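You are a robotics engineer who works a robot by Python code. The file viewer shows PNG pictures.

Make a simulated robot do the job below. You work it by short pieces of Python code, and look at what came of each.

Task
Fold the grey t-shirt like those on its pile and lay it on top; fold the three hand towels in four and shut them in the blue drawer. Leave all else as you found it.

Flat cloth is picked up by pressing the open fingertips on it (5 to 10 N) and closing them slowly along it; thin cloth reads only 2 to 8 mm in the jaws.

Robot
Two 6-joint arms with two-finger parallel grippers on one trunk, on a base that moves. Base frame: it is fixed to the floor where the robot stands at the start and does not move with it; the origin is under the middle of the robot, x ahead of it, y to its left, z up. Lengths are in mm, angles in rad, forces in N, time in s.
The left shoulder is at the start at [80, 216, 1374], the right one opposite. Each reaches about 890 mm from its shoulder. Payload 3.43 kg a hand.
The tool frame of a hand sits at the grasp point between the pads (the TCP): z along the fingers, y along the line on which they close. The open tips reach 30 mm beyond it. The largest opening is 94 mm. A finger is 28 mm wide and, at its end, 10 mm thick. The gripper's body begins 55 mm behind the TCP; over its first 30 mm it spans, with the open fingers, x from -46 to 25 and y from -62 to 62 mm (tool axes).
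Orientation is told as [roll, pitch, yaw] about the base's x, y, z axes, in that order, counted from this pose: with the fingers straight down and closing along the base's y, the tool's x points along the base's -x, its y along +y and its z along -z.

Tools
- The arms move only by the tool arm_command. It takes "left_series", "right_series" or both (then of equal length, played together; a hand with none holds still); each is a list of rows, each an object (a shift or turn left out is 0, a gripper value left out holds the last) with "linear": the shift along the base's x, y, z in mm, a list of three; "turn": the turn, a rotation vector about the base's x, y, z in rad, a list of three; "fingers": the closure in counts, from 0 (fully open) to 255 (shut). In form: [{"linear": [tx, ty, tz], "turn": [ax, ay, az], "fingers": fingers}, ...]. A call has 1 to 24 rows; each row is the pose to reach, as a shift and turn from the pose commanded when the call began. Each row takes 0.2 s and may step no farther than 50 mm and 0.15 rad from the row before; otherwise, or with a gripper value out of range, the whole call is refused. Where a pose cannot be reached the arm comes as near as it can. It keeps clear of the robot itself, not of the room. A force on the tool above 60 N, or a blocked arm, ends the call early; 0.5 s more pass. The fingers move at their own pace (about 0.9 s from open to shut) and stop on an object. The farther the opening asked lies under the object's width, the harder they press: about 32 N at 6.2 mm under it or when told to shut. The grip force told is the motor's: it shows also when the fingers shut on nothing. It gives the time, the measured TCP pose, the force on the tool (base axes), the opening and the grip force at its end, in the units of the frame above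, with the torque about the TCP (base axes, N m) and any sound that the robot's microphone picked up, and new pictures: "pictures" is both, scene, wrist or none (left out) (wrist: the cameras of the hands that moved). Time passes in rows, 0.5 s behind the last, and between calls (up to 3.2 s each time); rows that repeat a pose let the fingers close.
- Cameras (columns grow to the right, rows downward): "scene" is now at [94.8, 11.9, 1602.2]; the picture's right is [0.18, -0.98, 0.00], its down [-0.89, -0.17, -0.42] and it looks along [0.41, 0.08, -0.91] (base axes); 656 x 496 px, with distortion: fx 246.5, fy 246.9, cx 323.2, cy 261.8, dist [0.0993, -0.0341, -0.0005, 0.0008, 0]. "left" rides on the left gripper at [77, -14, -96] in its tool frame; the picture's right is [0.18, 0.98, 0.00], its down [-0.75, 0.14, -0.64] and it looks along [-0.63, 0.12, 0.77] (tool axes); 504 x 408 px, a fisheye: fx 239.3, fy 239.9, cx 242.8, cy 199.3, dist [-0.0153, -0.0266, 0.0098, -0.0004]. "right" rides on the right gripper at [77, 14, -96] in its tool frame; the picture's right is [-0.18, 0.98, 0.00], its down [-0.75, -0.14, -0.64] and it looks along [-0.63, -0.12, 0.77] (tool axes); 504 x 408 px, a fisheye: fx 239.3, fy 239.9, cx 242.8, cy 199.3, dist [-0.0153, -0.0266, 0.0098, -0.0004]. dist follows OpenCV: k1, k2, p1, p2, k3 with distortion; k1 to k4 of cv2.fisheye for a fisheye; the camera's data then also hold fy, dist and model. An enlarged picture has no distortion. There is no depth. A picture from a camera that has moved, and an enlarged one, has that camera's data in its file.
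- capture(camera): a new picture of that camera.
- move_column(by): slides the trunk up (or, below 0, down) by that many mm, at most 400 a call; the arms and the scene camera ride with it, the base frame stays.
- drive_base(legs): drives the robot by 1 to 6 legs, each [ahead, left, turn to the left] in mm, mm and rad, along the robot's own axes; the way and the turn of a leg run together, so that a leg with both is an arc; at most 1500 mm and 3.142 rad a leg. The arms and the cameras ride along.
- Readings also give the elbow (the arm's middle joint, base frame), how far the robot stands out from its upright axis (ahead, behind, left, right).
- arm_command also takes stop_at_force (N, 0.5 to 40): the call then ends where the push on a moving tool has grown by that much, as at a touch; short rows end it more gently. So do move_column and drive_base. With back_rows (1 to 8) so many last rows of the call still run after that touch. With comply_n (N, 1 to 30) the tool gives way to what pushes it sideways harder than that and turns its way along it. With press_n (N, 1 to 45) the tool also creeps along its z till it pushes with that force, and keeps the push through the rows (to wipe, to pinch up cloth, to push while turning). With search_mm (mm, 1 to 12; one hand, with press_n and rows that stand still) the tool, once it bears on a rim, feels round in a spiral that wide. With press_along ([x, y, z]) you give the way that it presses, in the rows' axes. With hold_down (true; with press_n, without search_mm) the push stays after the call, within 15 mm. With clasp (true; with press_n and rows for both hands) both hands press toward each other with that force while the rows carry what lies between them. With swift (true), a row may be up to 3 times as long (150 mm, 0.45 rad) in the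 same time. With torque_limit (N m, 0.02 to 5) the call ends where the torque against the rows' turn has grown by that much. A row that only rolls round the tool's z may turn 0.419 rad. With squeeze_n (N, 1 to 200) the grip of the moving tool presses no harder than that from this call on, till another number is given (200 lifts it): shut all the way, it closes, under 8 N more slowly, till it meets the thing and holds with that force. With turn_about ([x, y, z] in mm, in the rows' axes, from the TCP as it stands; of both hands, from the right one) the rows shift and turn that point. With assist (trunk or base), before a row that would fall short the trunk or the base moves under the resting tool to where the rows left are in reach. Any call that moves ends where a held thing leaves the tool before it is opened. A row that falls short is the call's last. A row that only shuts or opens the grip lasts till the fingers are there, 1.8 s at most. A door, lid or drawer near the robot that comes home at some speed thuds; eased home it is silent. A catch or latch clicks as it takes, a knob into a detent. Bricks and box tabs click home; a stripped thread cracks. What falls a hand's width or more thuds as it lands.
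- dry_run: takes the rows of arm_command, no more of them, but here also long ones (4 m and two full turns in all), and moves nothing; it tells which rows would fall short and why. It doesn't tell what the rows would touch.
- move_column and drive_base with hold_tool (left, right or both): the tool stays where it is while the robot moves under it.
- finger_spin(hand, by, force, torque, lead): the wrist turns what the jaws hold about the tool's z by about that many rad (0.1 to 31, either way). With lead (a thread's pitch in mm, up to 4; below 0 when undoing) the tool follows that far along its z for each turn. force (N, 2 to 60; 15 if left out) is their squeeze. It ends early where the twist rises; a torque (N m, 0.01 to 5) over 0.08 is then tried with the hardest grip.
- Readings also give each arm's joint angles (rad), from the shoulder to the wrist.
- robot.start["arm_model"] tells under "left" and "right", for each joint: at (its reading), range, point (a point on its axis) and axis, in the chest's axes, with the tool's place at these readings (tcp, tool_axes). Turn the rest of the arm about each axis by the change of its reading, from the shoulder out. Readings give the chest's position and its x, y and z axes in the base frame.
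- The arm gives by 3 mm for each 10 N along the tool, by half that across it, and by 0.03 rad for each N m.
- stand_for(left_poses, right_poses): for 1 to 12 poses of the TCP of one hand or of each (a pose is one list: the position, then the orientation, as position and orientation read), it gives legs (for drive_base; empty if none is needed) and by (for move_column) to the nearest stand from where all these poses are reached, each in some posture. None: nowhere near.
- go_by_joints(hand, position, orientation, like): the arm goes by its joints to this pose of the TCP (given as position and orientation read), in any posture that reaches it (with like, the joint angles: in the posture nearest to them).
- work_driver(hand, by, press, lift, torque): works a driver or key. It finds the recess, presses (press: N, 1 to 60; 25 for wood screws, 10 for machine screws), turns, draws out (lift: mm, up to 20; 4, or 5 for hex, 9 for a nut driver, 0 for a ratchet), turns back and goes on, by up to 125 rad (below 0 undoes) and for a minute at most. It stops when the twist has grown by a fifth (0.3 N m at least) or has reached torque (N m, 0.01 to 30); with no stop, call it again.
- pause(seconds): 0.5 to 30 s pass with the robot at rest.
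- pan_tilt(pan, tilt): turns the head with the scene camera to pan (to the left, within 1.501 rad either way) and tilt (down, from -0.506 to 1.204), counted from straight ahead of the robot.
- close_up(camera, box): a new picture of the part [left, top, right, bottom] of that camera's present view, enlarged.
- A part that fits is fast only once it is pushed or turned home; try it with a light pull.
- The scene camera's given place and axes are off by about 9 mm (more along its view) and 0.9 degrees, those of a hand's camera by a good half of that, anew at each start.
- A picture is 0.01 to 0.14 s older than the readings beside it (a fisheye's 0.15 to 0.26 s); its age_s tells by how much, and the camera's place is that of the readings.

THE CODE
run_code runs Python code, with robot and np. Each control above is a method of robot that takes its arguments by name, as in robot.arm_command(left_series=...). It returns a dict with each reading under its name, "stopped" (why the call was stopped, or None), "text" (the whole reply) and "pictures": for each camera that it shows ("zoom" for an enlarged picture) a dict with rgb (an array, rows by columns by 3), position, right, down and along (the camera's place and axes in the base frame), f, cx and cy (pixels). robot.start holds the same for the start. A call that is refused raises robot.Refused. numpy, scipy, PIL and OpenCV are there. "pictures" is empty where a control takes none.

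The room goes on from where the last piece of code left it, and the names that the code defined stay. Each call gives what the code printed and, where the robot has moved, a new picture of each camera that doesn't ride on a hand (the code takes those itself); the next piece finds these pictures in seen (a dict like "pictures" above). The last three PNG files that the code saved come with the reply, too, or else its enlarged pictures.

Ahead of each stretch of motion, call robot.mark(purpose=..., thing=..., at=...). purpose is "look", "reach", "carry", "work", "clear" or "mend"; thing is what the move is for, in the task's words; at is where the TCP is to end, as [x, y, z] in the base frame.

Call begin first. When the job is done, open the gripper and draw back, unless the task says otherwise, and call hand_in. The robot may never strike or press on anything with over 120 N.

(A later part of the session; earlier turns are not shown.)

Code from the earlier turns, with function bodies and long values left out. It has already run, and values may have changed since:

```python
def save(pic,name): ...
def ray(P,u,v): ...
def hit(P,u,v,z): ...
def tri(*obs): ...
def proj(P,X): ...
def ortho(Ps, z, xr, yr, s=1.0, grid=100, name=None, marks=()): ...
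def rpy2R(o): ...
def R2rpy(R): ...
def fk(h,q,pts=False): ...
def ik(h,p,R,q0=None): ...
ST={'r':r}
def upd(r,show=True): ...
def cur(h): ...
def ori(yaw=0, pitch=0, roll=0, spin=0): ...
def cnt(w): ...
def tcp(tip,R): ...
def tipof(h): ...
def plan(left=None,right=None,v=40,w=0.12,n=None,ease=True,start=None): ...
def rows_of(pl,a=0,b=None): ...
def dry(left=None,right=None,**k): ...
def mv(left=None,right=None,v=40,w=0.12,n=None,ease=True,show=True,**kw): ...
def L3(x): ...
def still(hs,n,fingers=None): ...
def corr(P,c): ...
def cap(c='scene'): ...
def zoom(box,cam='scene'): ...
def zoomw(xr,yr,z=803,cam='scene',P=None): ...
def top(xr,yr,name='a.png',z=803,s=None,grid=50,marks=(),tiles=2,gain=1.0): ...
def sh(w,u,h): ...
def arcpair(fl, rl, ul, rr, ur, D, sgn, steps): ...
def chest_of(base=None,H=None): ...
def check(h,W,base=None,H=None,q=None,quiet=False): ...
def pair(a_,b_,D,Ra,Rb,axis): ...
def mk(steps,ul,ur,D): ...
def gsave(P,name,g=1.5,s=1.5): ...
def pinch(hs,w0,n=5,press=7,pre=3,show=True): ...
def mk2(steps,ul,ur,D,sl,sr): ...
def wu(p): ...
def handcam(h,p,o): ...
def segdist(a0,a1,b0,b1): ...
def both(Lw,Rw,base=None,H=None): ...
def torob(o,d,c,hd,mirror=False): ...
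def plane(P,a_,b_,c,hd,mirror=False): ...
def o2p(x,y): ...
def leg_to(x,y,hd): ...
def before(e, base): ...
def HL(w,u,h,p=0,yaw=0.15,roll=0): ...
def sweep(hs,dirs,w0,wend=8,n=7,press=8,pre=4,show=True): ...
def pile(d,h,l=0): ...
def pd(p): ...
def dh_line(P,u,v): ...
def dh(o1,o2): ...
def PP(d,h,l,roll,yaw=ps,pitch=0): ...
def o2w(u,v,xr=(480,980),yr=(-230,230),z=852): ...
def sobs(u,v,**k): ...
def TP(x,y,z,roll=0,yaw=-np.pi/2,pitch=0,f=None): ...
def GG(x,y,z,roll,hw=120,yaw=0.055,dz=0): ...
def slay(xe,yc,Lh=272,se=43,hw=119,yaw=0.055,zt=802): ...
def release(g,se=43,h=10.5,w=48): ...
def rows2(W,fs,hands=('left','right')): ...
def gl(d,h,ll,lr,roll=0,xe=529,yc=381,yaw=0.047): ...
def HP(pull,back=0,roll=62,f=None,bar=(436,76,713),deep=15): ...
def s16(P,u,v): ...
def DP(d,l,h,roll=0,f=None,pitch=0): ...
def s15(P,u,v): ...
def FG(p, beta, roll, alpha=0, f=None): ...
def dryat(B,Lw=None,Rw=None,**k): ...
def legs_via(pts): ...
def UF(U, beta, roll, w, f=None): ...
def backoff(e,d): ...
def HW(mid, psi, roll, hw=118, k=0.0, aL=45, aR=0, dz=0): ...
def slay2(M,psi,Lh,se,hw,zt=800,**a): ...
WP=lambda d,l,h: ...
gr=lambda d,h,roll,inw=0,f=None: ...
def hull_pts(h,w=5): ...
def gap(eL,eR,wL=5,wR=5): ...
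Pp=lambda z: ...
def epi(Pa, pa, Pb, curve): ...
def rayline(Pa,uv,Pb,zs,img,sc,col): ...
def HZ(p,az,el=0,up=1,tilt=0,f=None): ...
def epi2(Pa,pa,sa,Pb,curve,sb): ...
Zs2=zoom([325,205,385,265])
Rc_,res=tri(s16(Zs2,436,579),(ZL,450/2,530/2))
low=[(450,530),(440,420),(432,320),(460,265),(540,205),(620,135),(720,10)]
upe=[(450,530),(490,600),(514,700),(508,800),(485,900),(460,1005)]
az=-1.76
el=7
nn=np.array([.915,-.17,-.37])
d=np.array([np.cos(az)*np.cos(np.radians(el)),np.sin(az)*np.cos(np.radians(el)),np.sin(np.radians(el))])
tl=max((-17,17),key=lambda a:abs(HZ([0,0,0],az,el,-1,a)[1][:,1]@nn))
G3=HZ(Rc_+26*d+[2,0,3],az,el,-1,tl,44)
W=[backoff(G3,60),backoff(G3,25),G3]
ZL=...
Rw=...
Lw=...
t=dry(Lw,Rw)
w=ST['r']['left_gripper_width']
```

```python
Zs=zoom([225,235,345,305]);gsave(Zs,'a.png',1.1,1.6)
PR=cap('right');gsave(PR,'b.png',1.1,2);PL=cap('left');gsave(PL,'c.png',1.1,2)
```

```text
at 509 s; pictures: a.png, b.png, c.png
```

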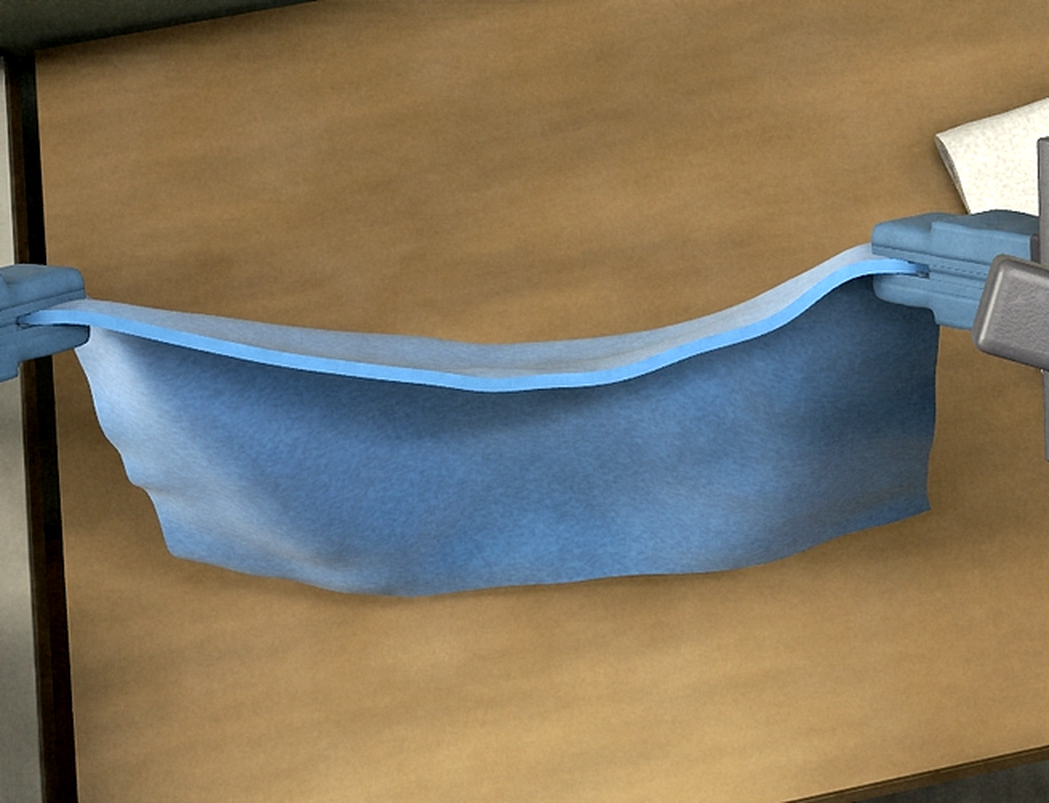

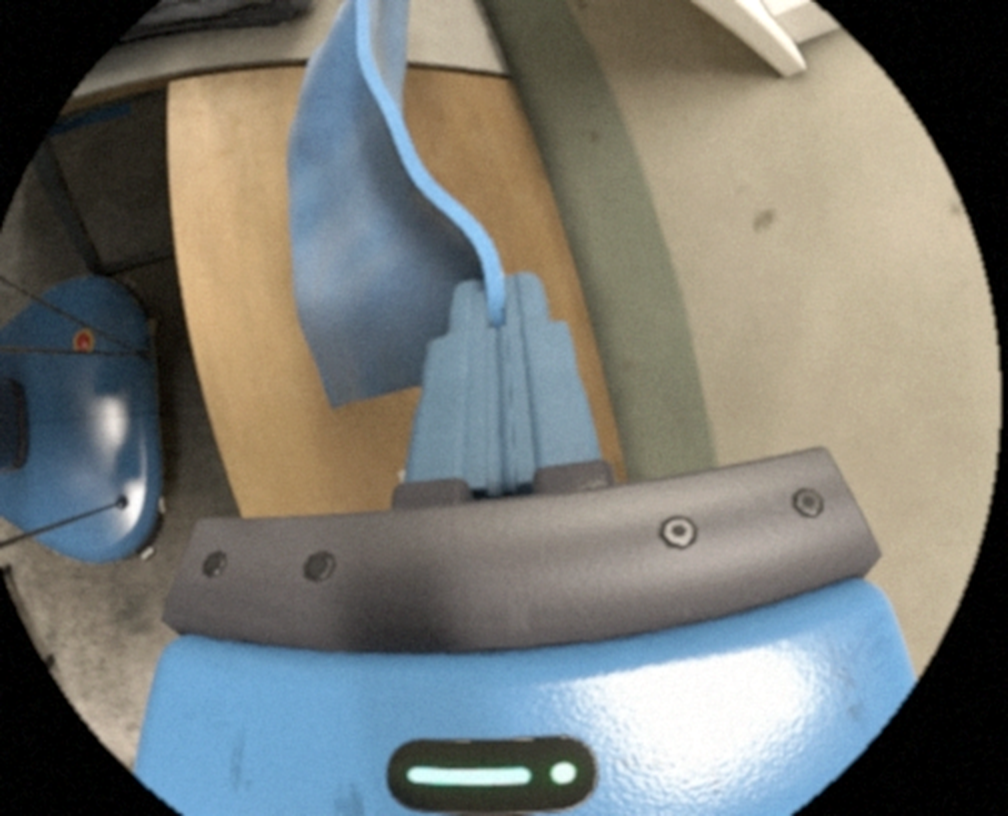

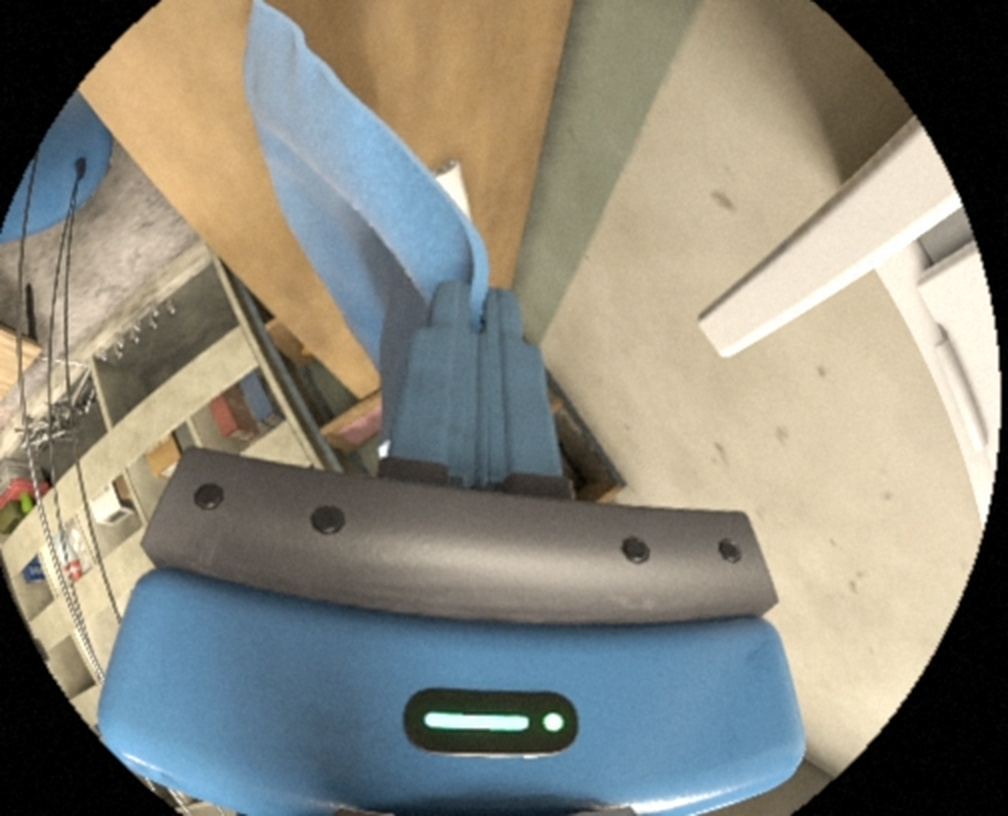

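```python
b1=tri(s16(Zs,930,510),(PR,333/2,407/2));b2=tri(s16(Zs,172,553),(PL,254/2,0));print(b1,b2,np.linalg.norm(b1[0]-b2[0]))
b3=tri(s16(Zs,172,553),(PR,345/2,0));print(b3)
edge=[(497,322),(492,268),(465,222),(430,190),(400,140),(372,75),(362,30),(362,0)]
E_=[epi2(Zs,p,1.6,PR,edge,2) for p in [(920,268),(870,265),(820,293),(770,326),(700,350),(620,376),(500,384),(400,372),(300,358),(200,341)]]
for x in E_: print(x)
print(tipof('left'),tipof('right'))
```

```text
(array([ 833.9, -579.1,  858.7]), [0.2, 0.2]) (array([ 851. , -265.7,  896.3]), [0.2, 0.2]) 316.1103130237924
(array([ 832.2, -287.6,  983.2]), [17.4, 17.4])
(array([ 805.5, -561.6, 1133.2]), 0.0, array([497., 321.]))
(array([ 812.3, -546.9, 1127.3]), 0.0, array([492., 269.]))
(array([ 805.8, -529.9, 1125.7]), 0.0, array([456., 213.]))
(array([ 798.6, -512.8, 1122.1]), 0.0, array([415., 164.]))
(array([ 797.3, -490. , 1115.3]), 0.0, array([388., 112.]))
(array([ 787.2, -464.4, 1126.5]), 0.3, array([362.,  30.]))
(array([ 828.6, -420.1, 1049.9]), 0.0, array([372.,  76.]))
(array([ 899.6, -368.9,  932.6]), 0.0, array([391., 120.]))
(array([ 999.4, -296.9,  769.7]), 0.1, array([403., 146.]))
(array([1145.9, -190.8,  536.2]), 0.0, array([413., 161.]))
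[ 849.079 -290.71  1113.758] [ 821.817 -560.438 1115.742]
at 509 s; pictures: none, as the robot has not moved
```

```python
A,B,g=slay2((870,-428),-0.1,257,19,138,aL=33,aR=-38)
both([a[0] for a in A+B],[a[1] for a in A+B])
t=dry([a[0] for a in A],[a[1] for a in A],v=24)
if 'every row' in t:
    robot.mark(purpose='work',thing='blue hand towel',at=L3(A[-1][1][0]))
    r=mv([a[0] for a in A],[a[1] for a in A],v=24)
    Ps=top((780,1080),(-640,-220),'a.png',z=804)
    gsave(cap('right'),'b.png',1.1,2);gsave(cap('left'),'c.png',1.1,2)
```

```text
err 0.0 0.0 [ 0.66 -0.23  2.21  0.86 -1.7  -2.14] [-0.17 -0.27  2.21  0.62 -1.25  1.46] gap 380 elb z 1137 1139
err 0.0 0.0 [ 0.61 -0.19  2.09  0.84 -1.62 -2.17] [-0.16 -0.22  2.09  0.64 -1.2   1.4 ] gap 380 elb z 1136 1137
err 0.0 0.0 [ 0.53 -0.09  1.93  0.82 -1.52 -2.17] [-0.15 -0.1   1.9   0.67 -1.16  1.35] gap 380 elb z 1135 1134
err 0.0 0.0 [ 0.46  0.06  1.55  0.83 -1.31 -2.28] [-0.13  0.08  1.51  0.75 -1.    1.17] gap 380 elb z 1140 1140
err 0.0 0.0 [ 0.42  0.19  1.26  0.86 -1.18 -2.38] [-0.13  0.22  1.2   0.85 -0.89  1.01] gap 380 elb z 1150 1154
err 0.0 0.0 [ 0.41  0.15  1.3   0.79 -1.17 -2.43] [-0.15  0.19  1.23  0.74 -0.89  1.01] gap 373 elb z 1146 1150
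err 0.0 0.0 [ 0.42  0.03  1.39  0.76 -1.11 -2.57] [-0.2   0.07  1.33  0.63 -0.84  0.96] gap 363 elb z 1138 1140
err 0.0 0.0 [ 0.45 -0.09  1.36  0.82 -0.95 -2.89] [-0.27 -0.04  1.3   0.59 -0.62  0.79] gap 353 elb z 1135 1135
err 3.1 0.0 [ 0.46 -0.11  1.31  0.86 -0.89 -3.  ] [-0.29 -0.06  1.24  0.65 -0.52  0.69] gap 350 elb z 1135 1135
13 rows: every row is in reach
t=511.8 stop=None base=[392.7, -467.4, -0.158] chest=[394.6, -472.2, 1498.6]
 left: p=[1009.7, -287.3, 946.8] o=[0.784, -0.431, -2.07] F=[-0.9, 1.7, 3.6] w=3.0 g=31.4 q=[0.421, 0.194, 0.0, 1.269, 0.857, -1.183, -2.375]
 right: p=[980.0, -596.2, 944.5] o=[0.815, 0.485, -1.204] F=[-0.2, 0.2, -0.7] w=3.0 g=32.3 q=[-0.129, 0.225, 0.0, 1.194, 0.84, -0.885, 1.014]
 left joints allow a turn about the tool's z of: [0.524, -5.236]
 right joints allow a turn about the tool's z of: [1.92, -4.014]
 stops so far: 1
at 512 s; pictures: scene, a.png, b.png, c.png
```

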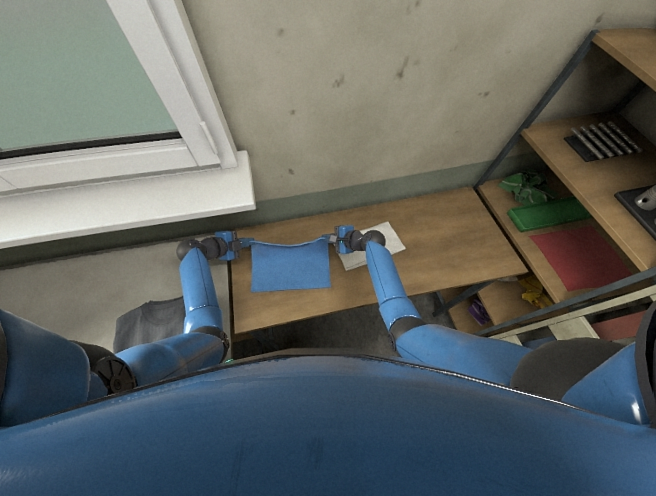

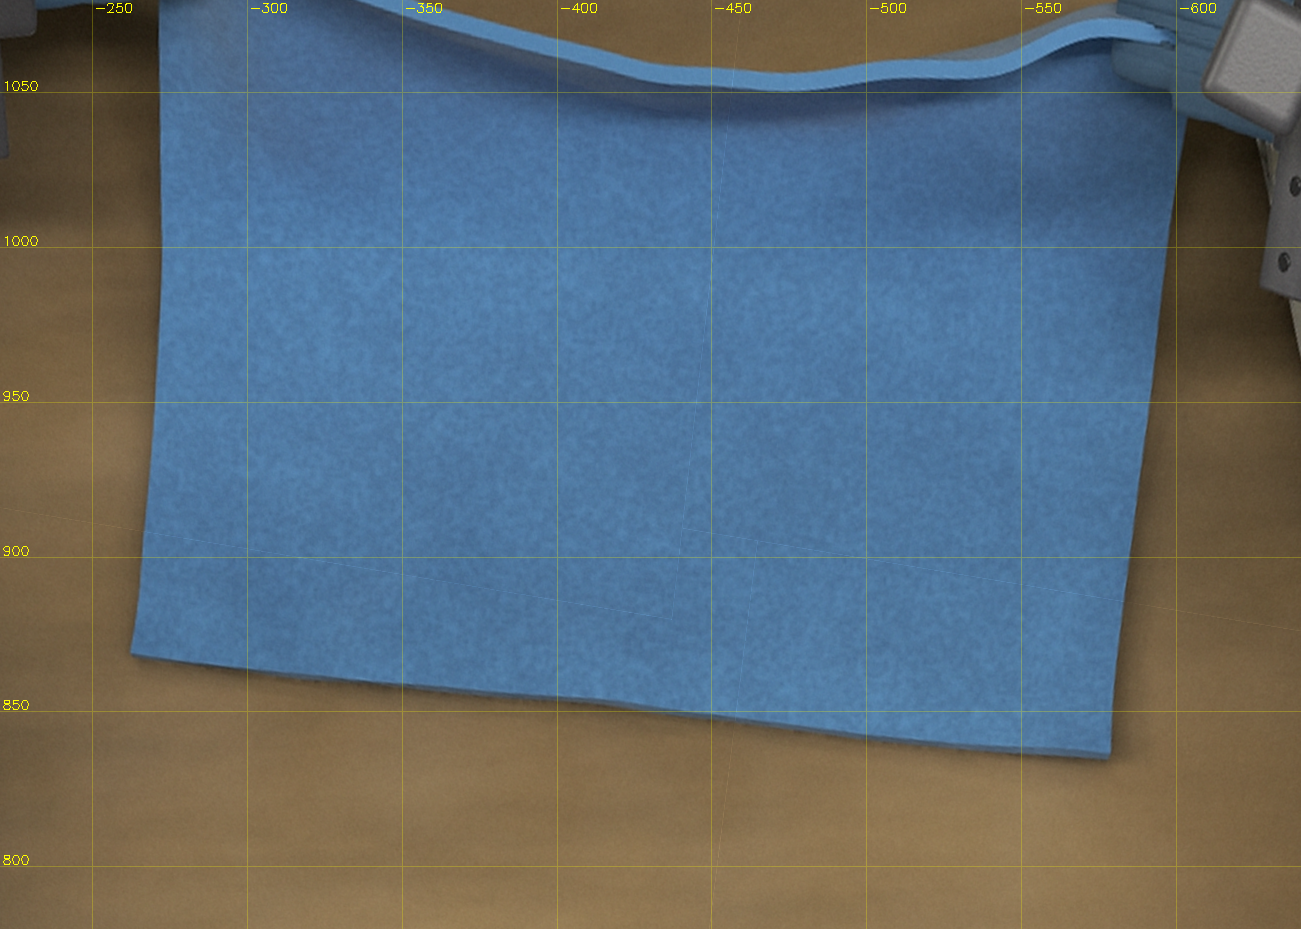

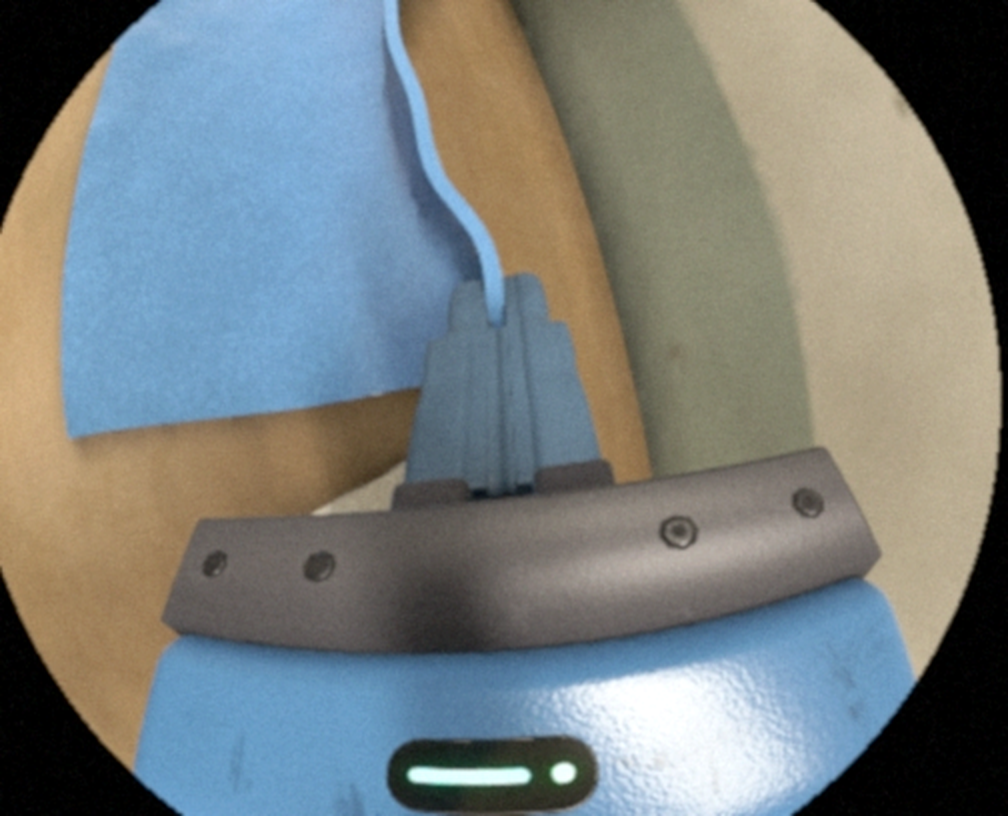

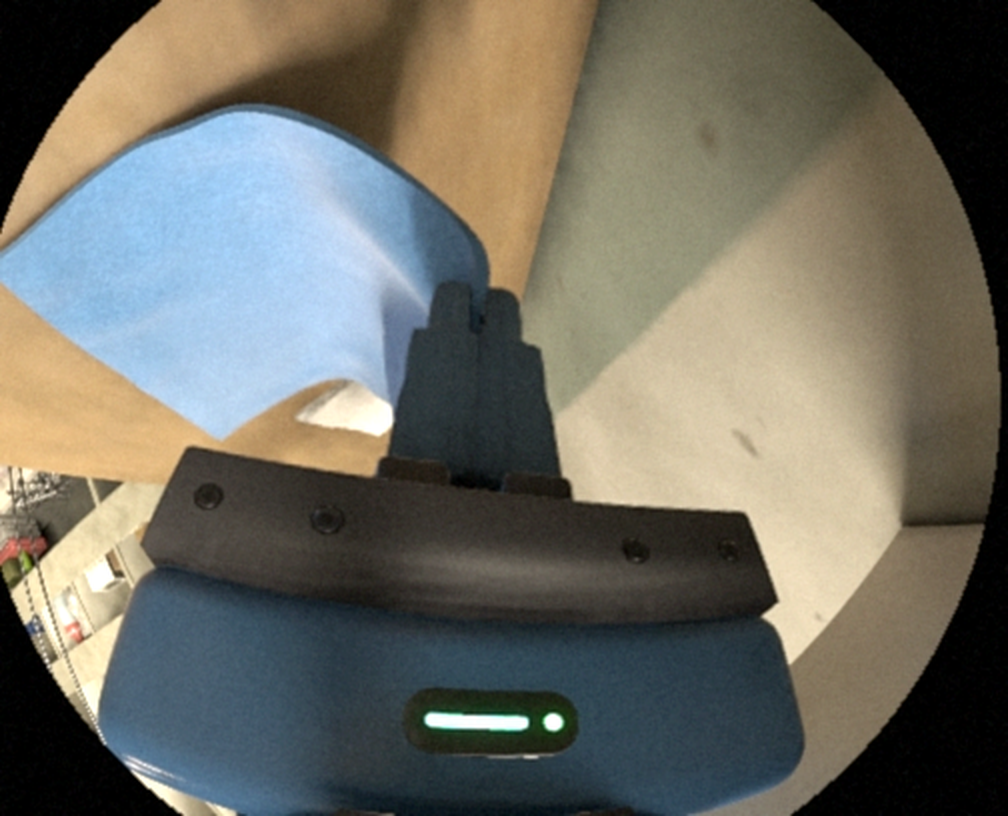

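```python
def boxgap(h,e,lo,hi,w=5):
    a=hull_pts(h,w)@e[1].T+e[0];d=np.maximum(np.maximum(np.array(lo)-a,a-np.array(hi)),0);return round(float(np.linalg.norm(d,axis=1).min()))
PILE=((520,-146,790),(900,170,878))
for aL in (33,25,18):
  for k in (0.5,0.75,1):
    A,B,g=slay2((851.5,-420.5),-0.104,257,17,142,aL=aL,aR=-38)
    e=g(17,18,46,k)[0];print(aL,k,boxgap('left',e,*PILE),boxgap('left',backoff(e,45),*PILE),[(round(x[1],1),x[0][6].round(2)) for x in check('left',[e],quiet=True)])
```

```text
33 0.5 0 4 [(np.float64(0.0), np.float64(-2.97))]
33 0.75 0 14 [(np.float64(1.1), np.float64(-3.0))]
33 1 0 17 [(np.float64(8.1), np.float64(-3.0))]
25 0.5 0 11 [(np.float64(0.0), np.float64(-2.86))]
25 0.75 0 20 [(np.float64(0.0), np.float64(-2.89))]
25 1 0 28 [(np.float64(0.0), np.float64(-2.94))]
18 0.5 0 16 [(np.float64(0.0), np.float64(-2.74))]
18 0.75 0 22 [(np.float64(0.0), np.float64(-2.75))]
18 1 2 28 [(np.float64(0.0), np.float64(-2.78))]
at 512 s; pictures: none, as the robot has not moved
```

```python
psi=-0.104;e_=np.array([np.cos(psi),np.sin(psi),0]);n_=np.array([-np.sin(psi),np.cos(psi),0]);M_=np.array([851.5,-420.5,800.])
for roll in (38,44):
  for yw,al in ((20,0),(30,-10),(40,-20),(35,-20),(25,-15),(12,0)):
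    e=FG(WP(17,141,19),psi-np.radians(yw),roll,al);a=hull_pts('left')@e[1].T+e[0]
    print(roll,yw,al,boxgap('left',e,*PILE),boxgap('left',backoff(e,45),*PILE),'low',a[:,2].min().round(),[(round(x[1],1),x[0][6].round(2)) for x in check('left',[e],quiet=True)])
```

```text
38 20 0 13 47 low 811.0 [(np.float64(0.0), np.float64(-2.54))]
38 30 -10 27 58 low 809.0 [(np.float64(0.0), np.float64(-2.61))]
38 40 -20 38 57 low 808.0 [(np.float64(0.0), np.float64(-2.73))]
38 35 -20 40 67 low 808.0 [(np.float64(0.0), np.float64(-2.5))]
38 25 -15 38 66 low 808.0 [(np.float64(0.0), np.float64(-2.21))]
38 12 0 18 48 low 811.0 [(np.float64(0.0), np.float64(-2.29))]
44 20 0 3 34 low 810.0 [(np.float64(0.0), np.float64(-2.75))]
44 30 -10 15 43 low 809.0 [(np.float64(0.0), np.float64(-2.84))]
44 40 -20 24 48 low 807.0 [(np.float64(0.1), np.float64(-3.0))]
44 35 -20 26 52 low 807.0 [(np.float64(0.0), np.float64(-2.79))]
44 25 -15 26 50 low 808.0 [(np.float64(0.0), np.float64(-2.45))]
44 12 0 11 34 low 810.0 [(np.float64(0.0), np.float64(-2.49))]
at 512 s; pictures: none, as the robot has not moved
```

```python
gl=lambda d,h,roll,yw,al: FG(WP(d,142,h),psi-np.radians(yw),roll,al)
A,B,g=slay2((851.5,-420.5),psi,257,19,142,aL=33,aR=-38)
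Lw=[gl(124,112,40,12,18),gl(81,85,41,22,3),gl(33,40,42,31,-9),gl(19,20,42,34,-13)]
Rw=[g(124,112,40,.2)[1],g(81,85,42,.5)[1],g(33,39,44,.9)[1],g(19,18,44,1)[1]]
print([boxgap('left',e,*PILE) for e in Lw]);t=dry(Lw,Rw,v=22)
if 'every row' in t:
    robot.mark(purpose='work',thing='blue hand towel',at=L3(Rw[-1][0]))
    r=mv(Lw,Rw,v=22)
    Ps=top((780,1080),(-640,-220),'a.png',z=806)
    gsave(cap('right'),'b.png',1.1,2);gsave(cap('left'),'c.png',1.1,2)
```

```text
[87, 70, 37, 22]
10 rows: every row is in reach
t=514.5 stop=None base=[392.7, -467.4, -0.158] chest=[394.3, -472.3, 1498.6]
 left: p=[865.7, -273.6, 841.6] o=[0.743, 0.164, -2.112] F=[0.9, 1.8, 1.1] w=3.0 g=32.1 q=[0.372, -0.246, 0.0, 1.452, 0.668, -0.648, -2.813]
 right: p=[837.1, -574.9, 839.9] o=[0.771, 0.003, -1.009] F=[0.8, -0.8, 0.2] w=3.0 g=31.8 q=[-0.326, -0.108, 0.0, 1.316, 0.55, -0.546, 0.799]
 left joints allow a turn about the tool's z of: [0.175, -5.76]
 right joints allow a turn about the tool's z of: [2.094, -3.84]
 stops so far: 1
at 514 s; pictures: scene, a.png, b.png, c.png
```

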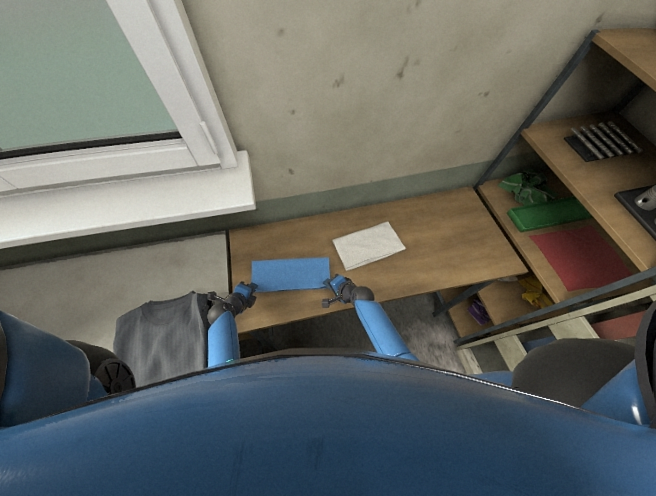

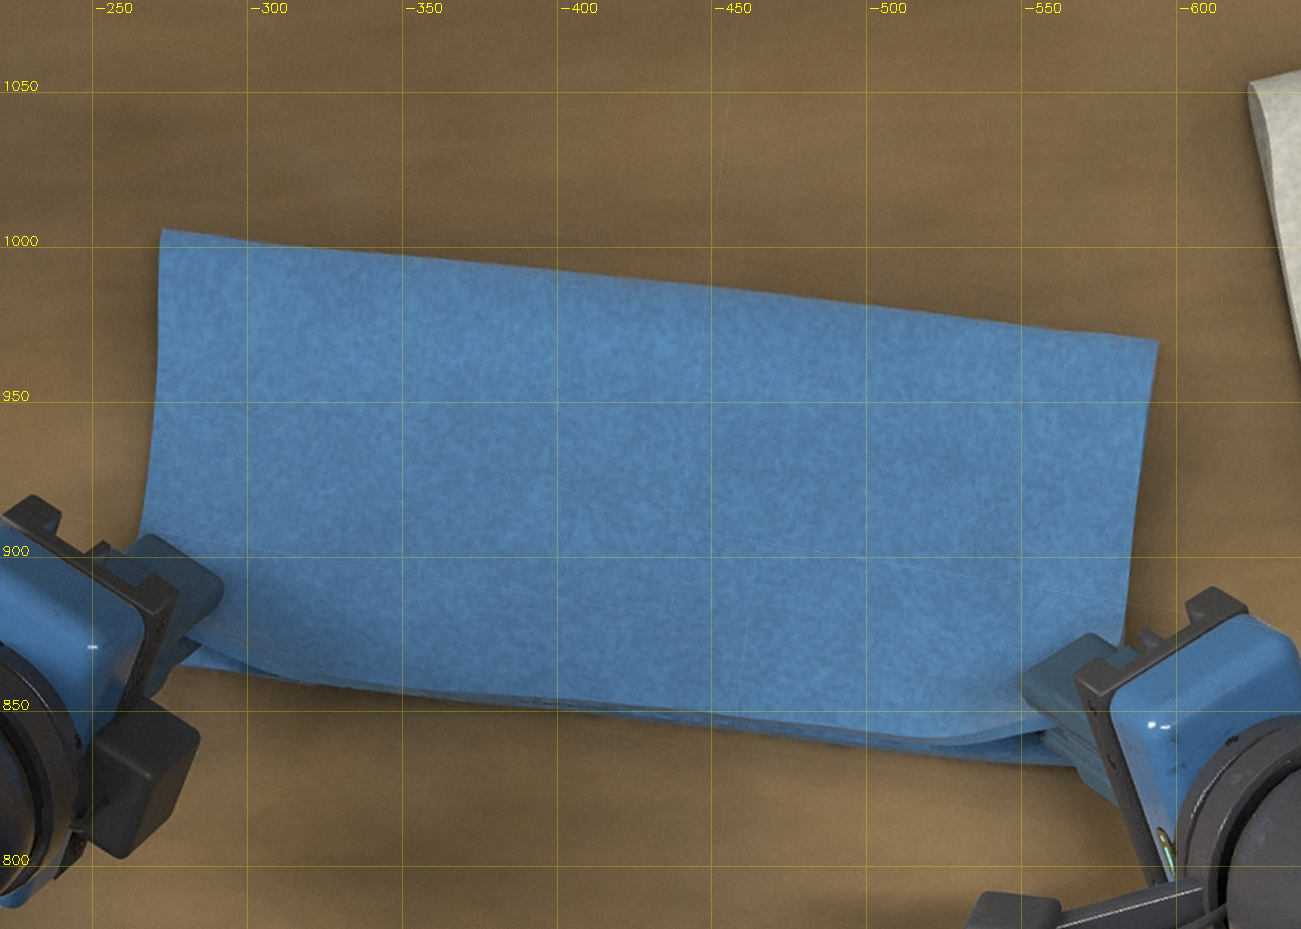

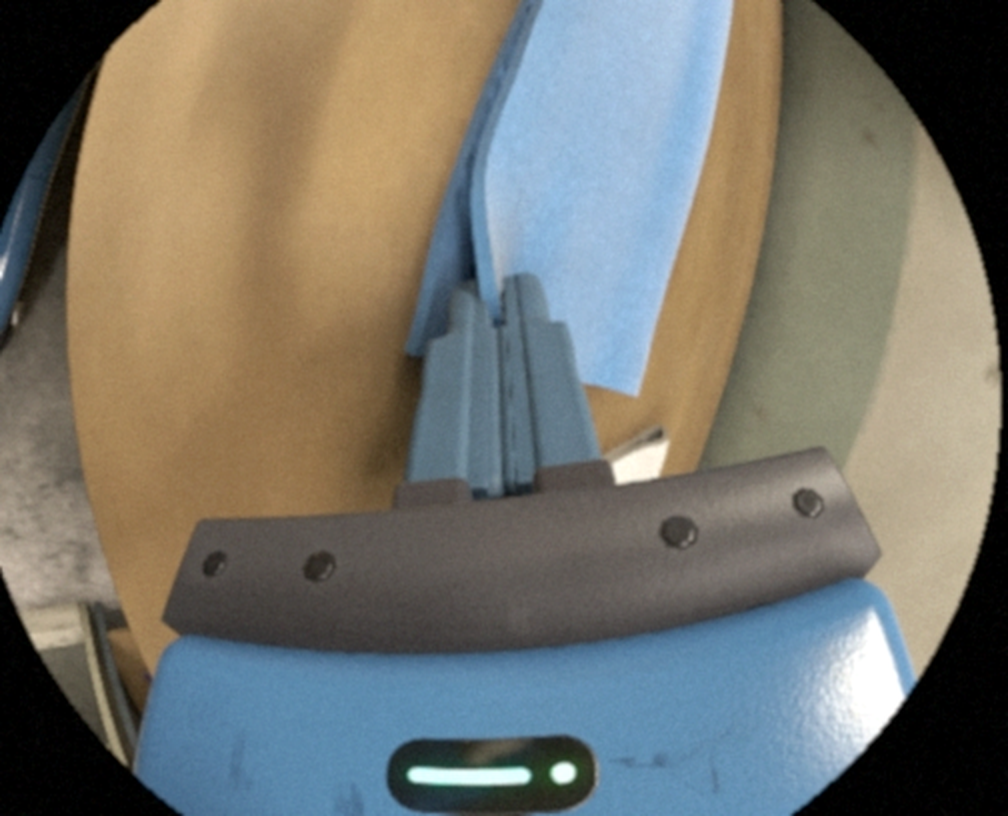

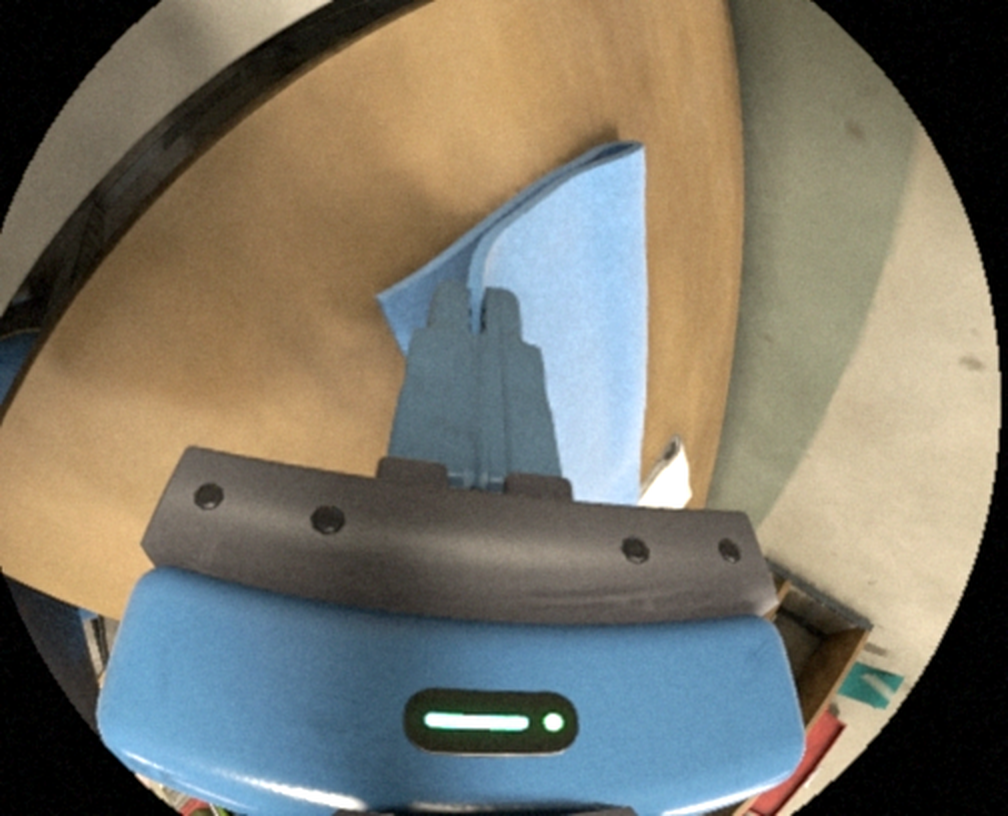

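```python
def relrows(h,w=20,k=(3,7,8),back=(0,0,8)):
    p,R=cur(h);c=R[:,1]*np.sign(R[2,1]);return [(p+a*c-b*R[:,2],R) for a,b in zip(k,back)]
rl,rr=relrows('left'),relrows('right')
ub=np.array([np.cos(1.467),np.sin(1.467),0]);uw=np.array([np.cos(1.772),np.sin(1.772),0])
Eb=np.array([902.5,-586,0]);Ew=np.array([1031,-908,0])
hovL=FG(Eb+46*ub+[0,0,968],1.467,0,0,47);hovR=FG(Ew+46*uw+[0,0,968],1.772,0,0,47)
Lw=[backoff(rl[-1],36)+(cnt(22),),FG([850,-300,905],-0.45,30,-8,47),FG([885,-430,955],0.5,12,0,47),hovL]
Rw=[backoff(rr[-1],36)+(cnt(22),),FG([830,-620,905],0.7,32,0,47),FG([930,-760,955],1.25,14,0,47),hovR]
both(Lw,Rw);print([boxgap('left',e,*PILE) for e in Lw]);t=dry(Lw,Rw,w=0.14)
def swing(E,u,piv,dth,shift,s,z):
    Pv=E+piv*u;th=np.arctan2(u[1],u[0])+dth*s;v=np.array([np.cos(th),np.sin(th),0])
    return FG(Pv-(piv-46)*v+np.array(shift)*s+[0,0,z],th,0,0)
SL=[swing(Eb,ub,222,0.053-1.467,[-5,0,0],s,808) for s in (0,.33,.66,1)];SR=[swing(Ew,uw,205,0.053-1.772,[-68,0,0],s,808) for s in (0,.33,.66,1)]
both(SL,SR,None,1370)
```

```text
err 0.0 0.0 [ 0.43 -0.34  1.65  0.63 -0.76 -2.78] [-0.29 -0.21  1.54  0.5  -0.67  0.85] gap 360 elb z 1145 1137
err 0.0 0.0 [ 0.13 -0.36  1.92  0.09 -1.03 -1.98] [-0.15 -0.16  1.75  0.38 -1.17  0.79] gap 359 elb z 1147 1135
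err 0.0 0.0 [-0.34  0.08  1.75 -0.18 -1.71 -0.61] [ 0.08  0.38  1.34  0.25 -1.69  0.11] gap 334 elb z 1140 1175
err 0.0 0.0 [-0.43  0.36  1.42  0.   -1.78  0.49] [ 0.12  0.85  0.56 -0.   -1.42 -0.48] gap 284 elb z 1173 1289
[55, 123, 278, 374]
19 rows: every row is in reach
err 0.0 3.3 [-0.43  0.36  1.32  0.   -1.68  0.49] [ 0.12  0.97  0.22 -0.   -1.18 -0.48] gap 295 elb z 1044 1197
err 0.0 63.3 [-0.49  0.13  1.64  0.   -1.77  0.07] [ 0.17  1.    0.03 -0.   -1.26  0.04] gap 330 elb z 1016 1207
err 0.0 125.4 [-0.45 -0.09  1.9   0.   -1.8  -0.43] [ 0.11  0.93  0.03  0.   -1.41  0.66] gap 352 elb z 1006 1183
err 0.0 163.0 [-0.25 -0.27  2.05  0.   -1.79 -1.11] [-0.1   0.86  0.03  0.   -1.48  1.46] gap 352 elb z 1011 1163
at 514 s; pictures: scene
```

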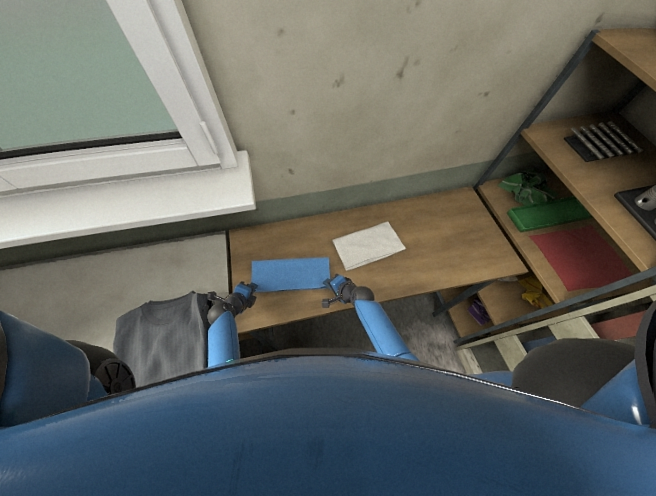

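```python
hovL=FG(Eb+46*ub+[0,0,1003],1.467,0,0,47);hovR=FG(Ew+46*uw+[0,0,1003],1.772,0,0,47)
Lw[2]=FG([885,-430,975],0.5,12,0,47);Rw[2]=FG([930,-760,975],1.25,14,0,47);Lw[3]=hovL;Rw[3]=hovR
both(SL,SR,None,1333);t=dry(Lw,Rw,w=0.14)
if 'every row' in t:
    robot.mark(purpose='clear',thing='blue hand towel',at=L3(Lw[0][0]))
    upd(robot.arm_command(**rows2(list(zip(rl,rr)),[cnt(22)]*3)),False)
    robot.mark(purpose='reach',thing='blue and white hand towels',at=L3(SL[0][0]))
    r=mv(Lw,Rw,v=42,w=0.14,show=False)
    Ps=top((780,1140),(-960,-220),'a.png',z=808)
```

```text
err 0.0 0.0 [-0.43  0.37  1.43  0.   -1.8   0.49] [ 0.12  0.84  0.6  -0.   -1.44 -0.48] gap 283 elb z 1008 1120
err 0.0 0.0 [-0.49  0.14  1.74  0.   -1.89  0.07] [ 0.17  0.41  1.36 -0.   -1.77  0.04] gap 299 elb z 980 1016
err 0.0 0.0 [-0.45 -0.07  2.    0.   -1.92 -0.43] [ 0.11  0.12  1.77 -0.   -1.89  0.67] gap 322 elb z 969 978
err 0.0 0.0 [-0.25 -0.25  2.16  0.   -1.91 -1.11] [-0.1  -0.06  1.98 -0.   -1.92  1.46] gap 340 elb z 973 969
19 rows: every row is in reach
at 520 s; pictures: scene, a.png
```

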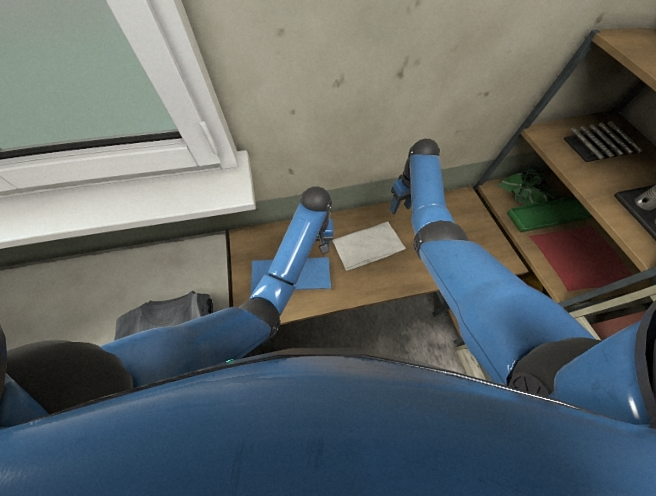

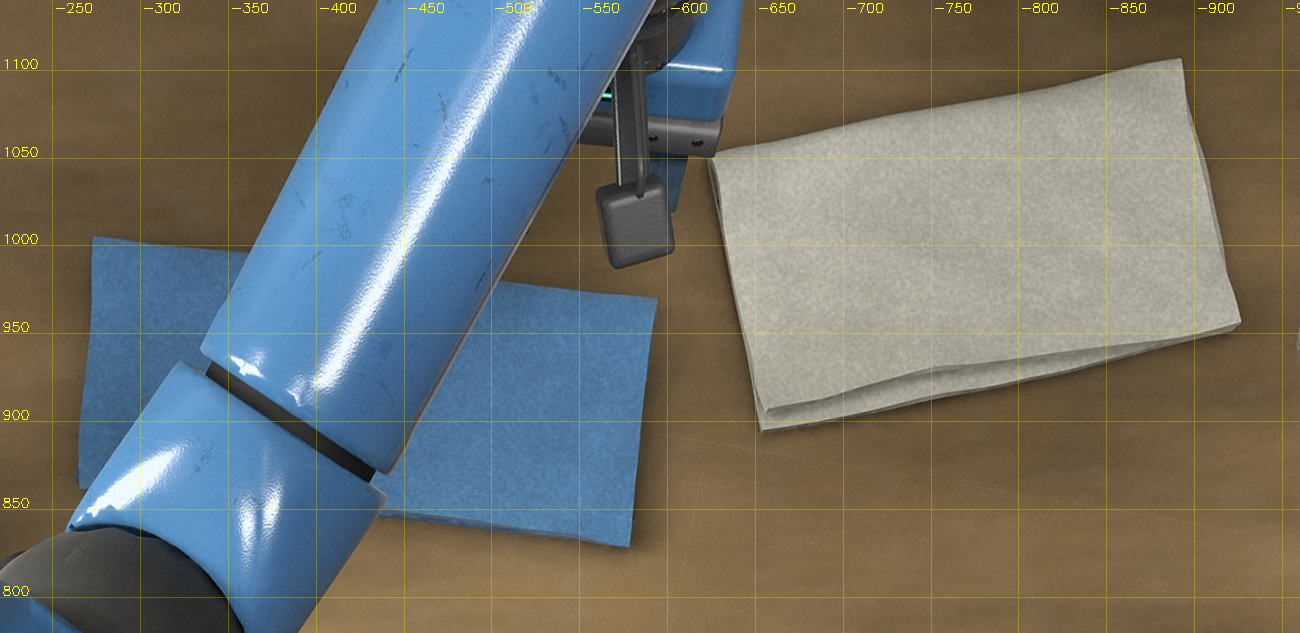

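```python
Eb=np.array([899.5,-585.5,0])
SW=lambda s,zl,zr:(swing(Eb,ub,222,0.053-1.467,[-3,0,0],s,zl),swing(Ew,uw,205,0.053-1.772,[-68,0,0],s,zr))
upd(robot.move_column(by=-165),False)
a,b=SW(0,811,811);mv([a],[b],v=12,show=False)
upd(robot.arm_command(**still(['left','right'],3),press_n=5))
zl,zr=tipof('left')[2],tipof('right')[2];print(zl,zr)
robot.mark(purpose='work',thing='blue and white hand towels',at=L3(SW(1,zl,zr)[0][0]))
upd(robot.arm_command(**rows2([SW(s,zl,zr) for s in (0.02,0.06,0.11,0.15,0.17)],[None]*5),press_n=5))
Ps=top((700,1140),(-980,-220),'a.png',z=808)
gsave(cap('right'),'b.png',1.0,2);gsave(cap('left'),'c.png',1.1,2)
```

```text
t=524.4 stop=None base=[392.7, -467.4, -0.158] chest=[393.8, -472.1, 1333.5]
 left: p=[904.1, -539.3, 838.0] o=[-0.004, -0.002, -0.105] F=[-0.2, 0.2, 4.6] w=46.8 g=0.1 q=[-0.431, 0.353, 0.0, 1.449, 0.002, -1.799, 0.487]
 right: p=[1021.1, -862.5, 839.3] o=[-0.004, 0.0, 0.204] F=[-0.9, 0.2, 3.4] w=46.8 g=0.1 q=[0.113, 0.84, 0.0, 0.609, -0.003, -1.449, -0.478]
 left_mean force: [0.3, -0.08, 2.4]
 right_mean force: [-0.72, -0.08, 2.94]
 left joints allow a turn about the tool's z of: [3.491, -2.443]
 right joints allow a turn about the tool's z of: [3.491, -2.443]
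 stops so far: 1
808.00029999918 809.30023999968
t=525.8 stop=None base=[392.7, -467.4, -0.158] chest=[393.9, -472.0, 1333.5]
 left: p=[863.4, -530.5, 837.8] o=[-0.002, 0.002, -0.342] F=[1.3, -0.6, 5.4] w=46.8 g=0.2 q=[-0.466, 0.248, 0.0, 1.6, 0.003, -1.85, 0.284]
 right: p=[965.8, -865.7, 838.5] o=[0.0, -0.004, -0.087] F=[1.5, 1.0, 3.2] w=46.8 g=0.1 q=[0.148, 0.593, 0.0, 1.061, 0.002, -1.651, -0.222]
 left joints allow a turn about the tool's z of: [3.142, -2.618]
 right joints allow a turn about the tool's z of: [3.142, -2.793]
 stops so far: 1
at 526 s; pictures: scene, a.png, b.png, c.png
```

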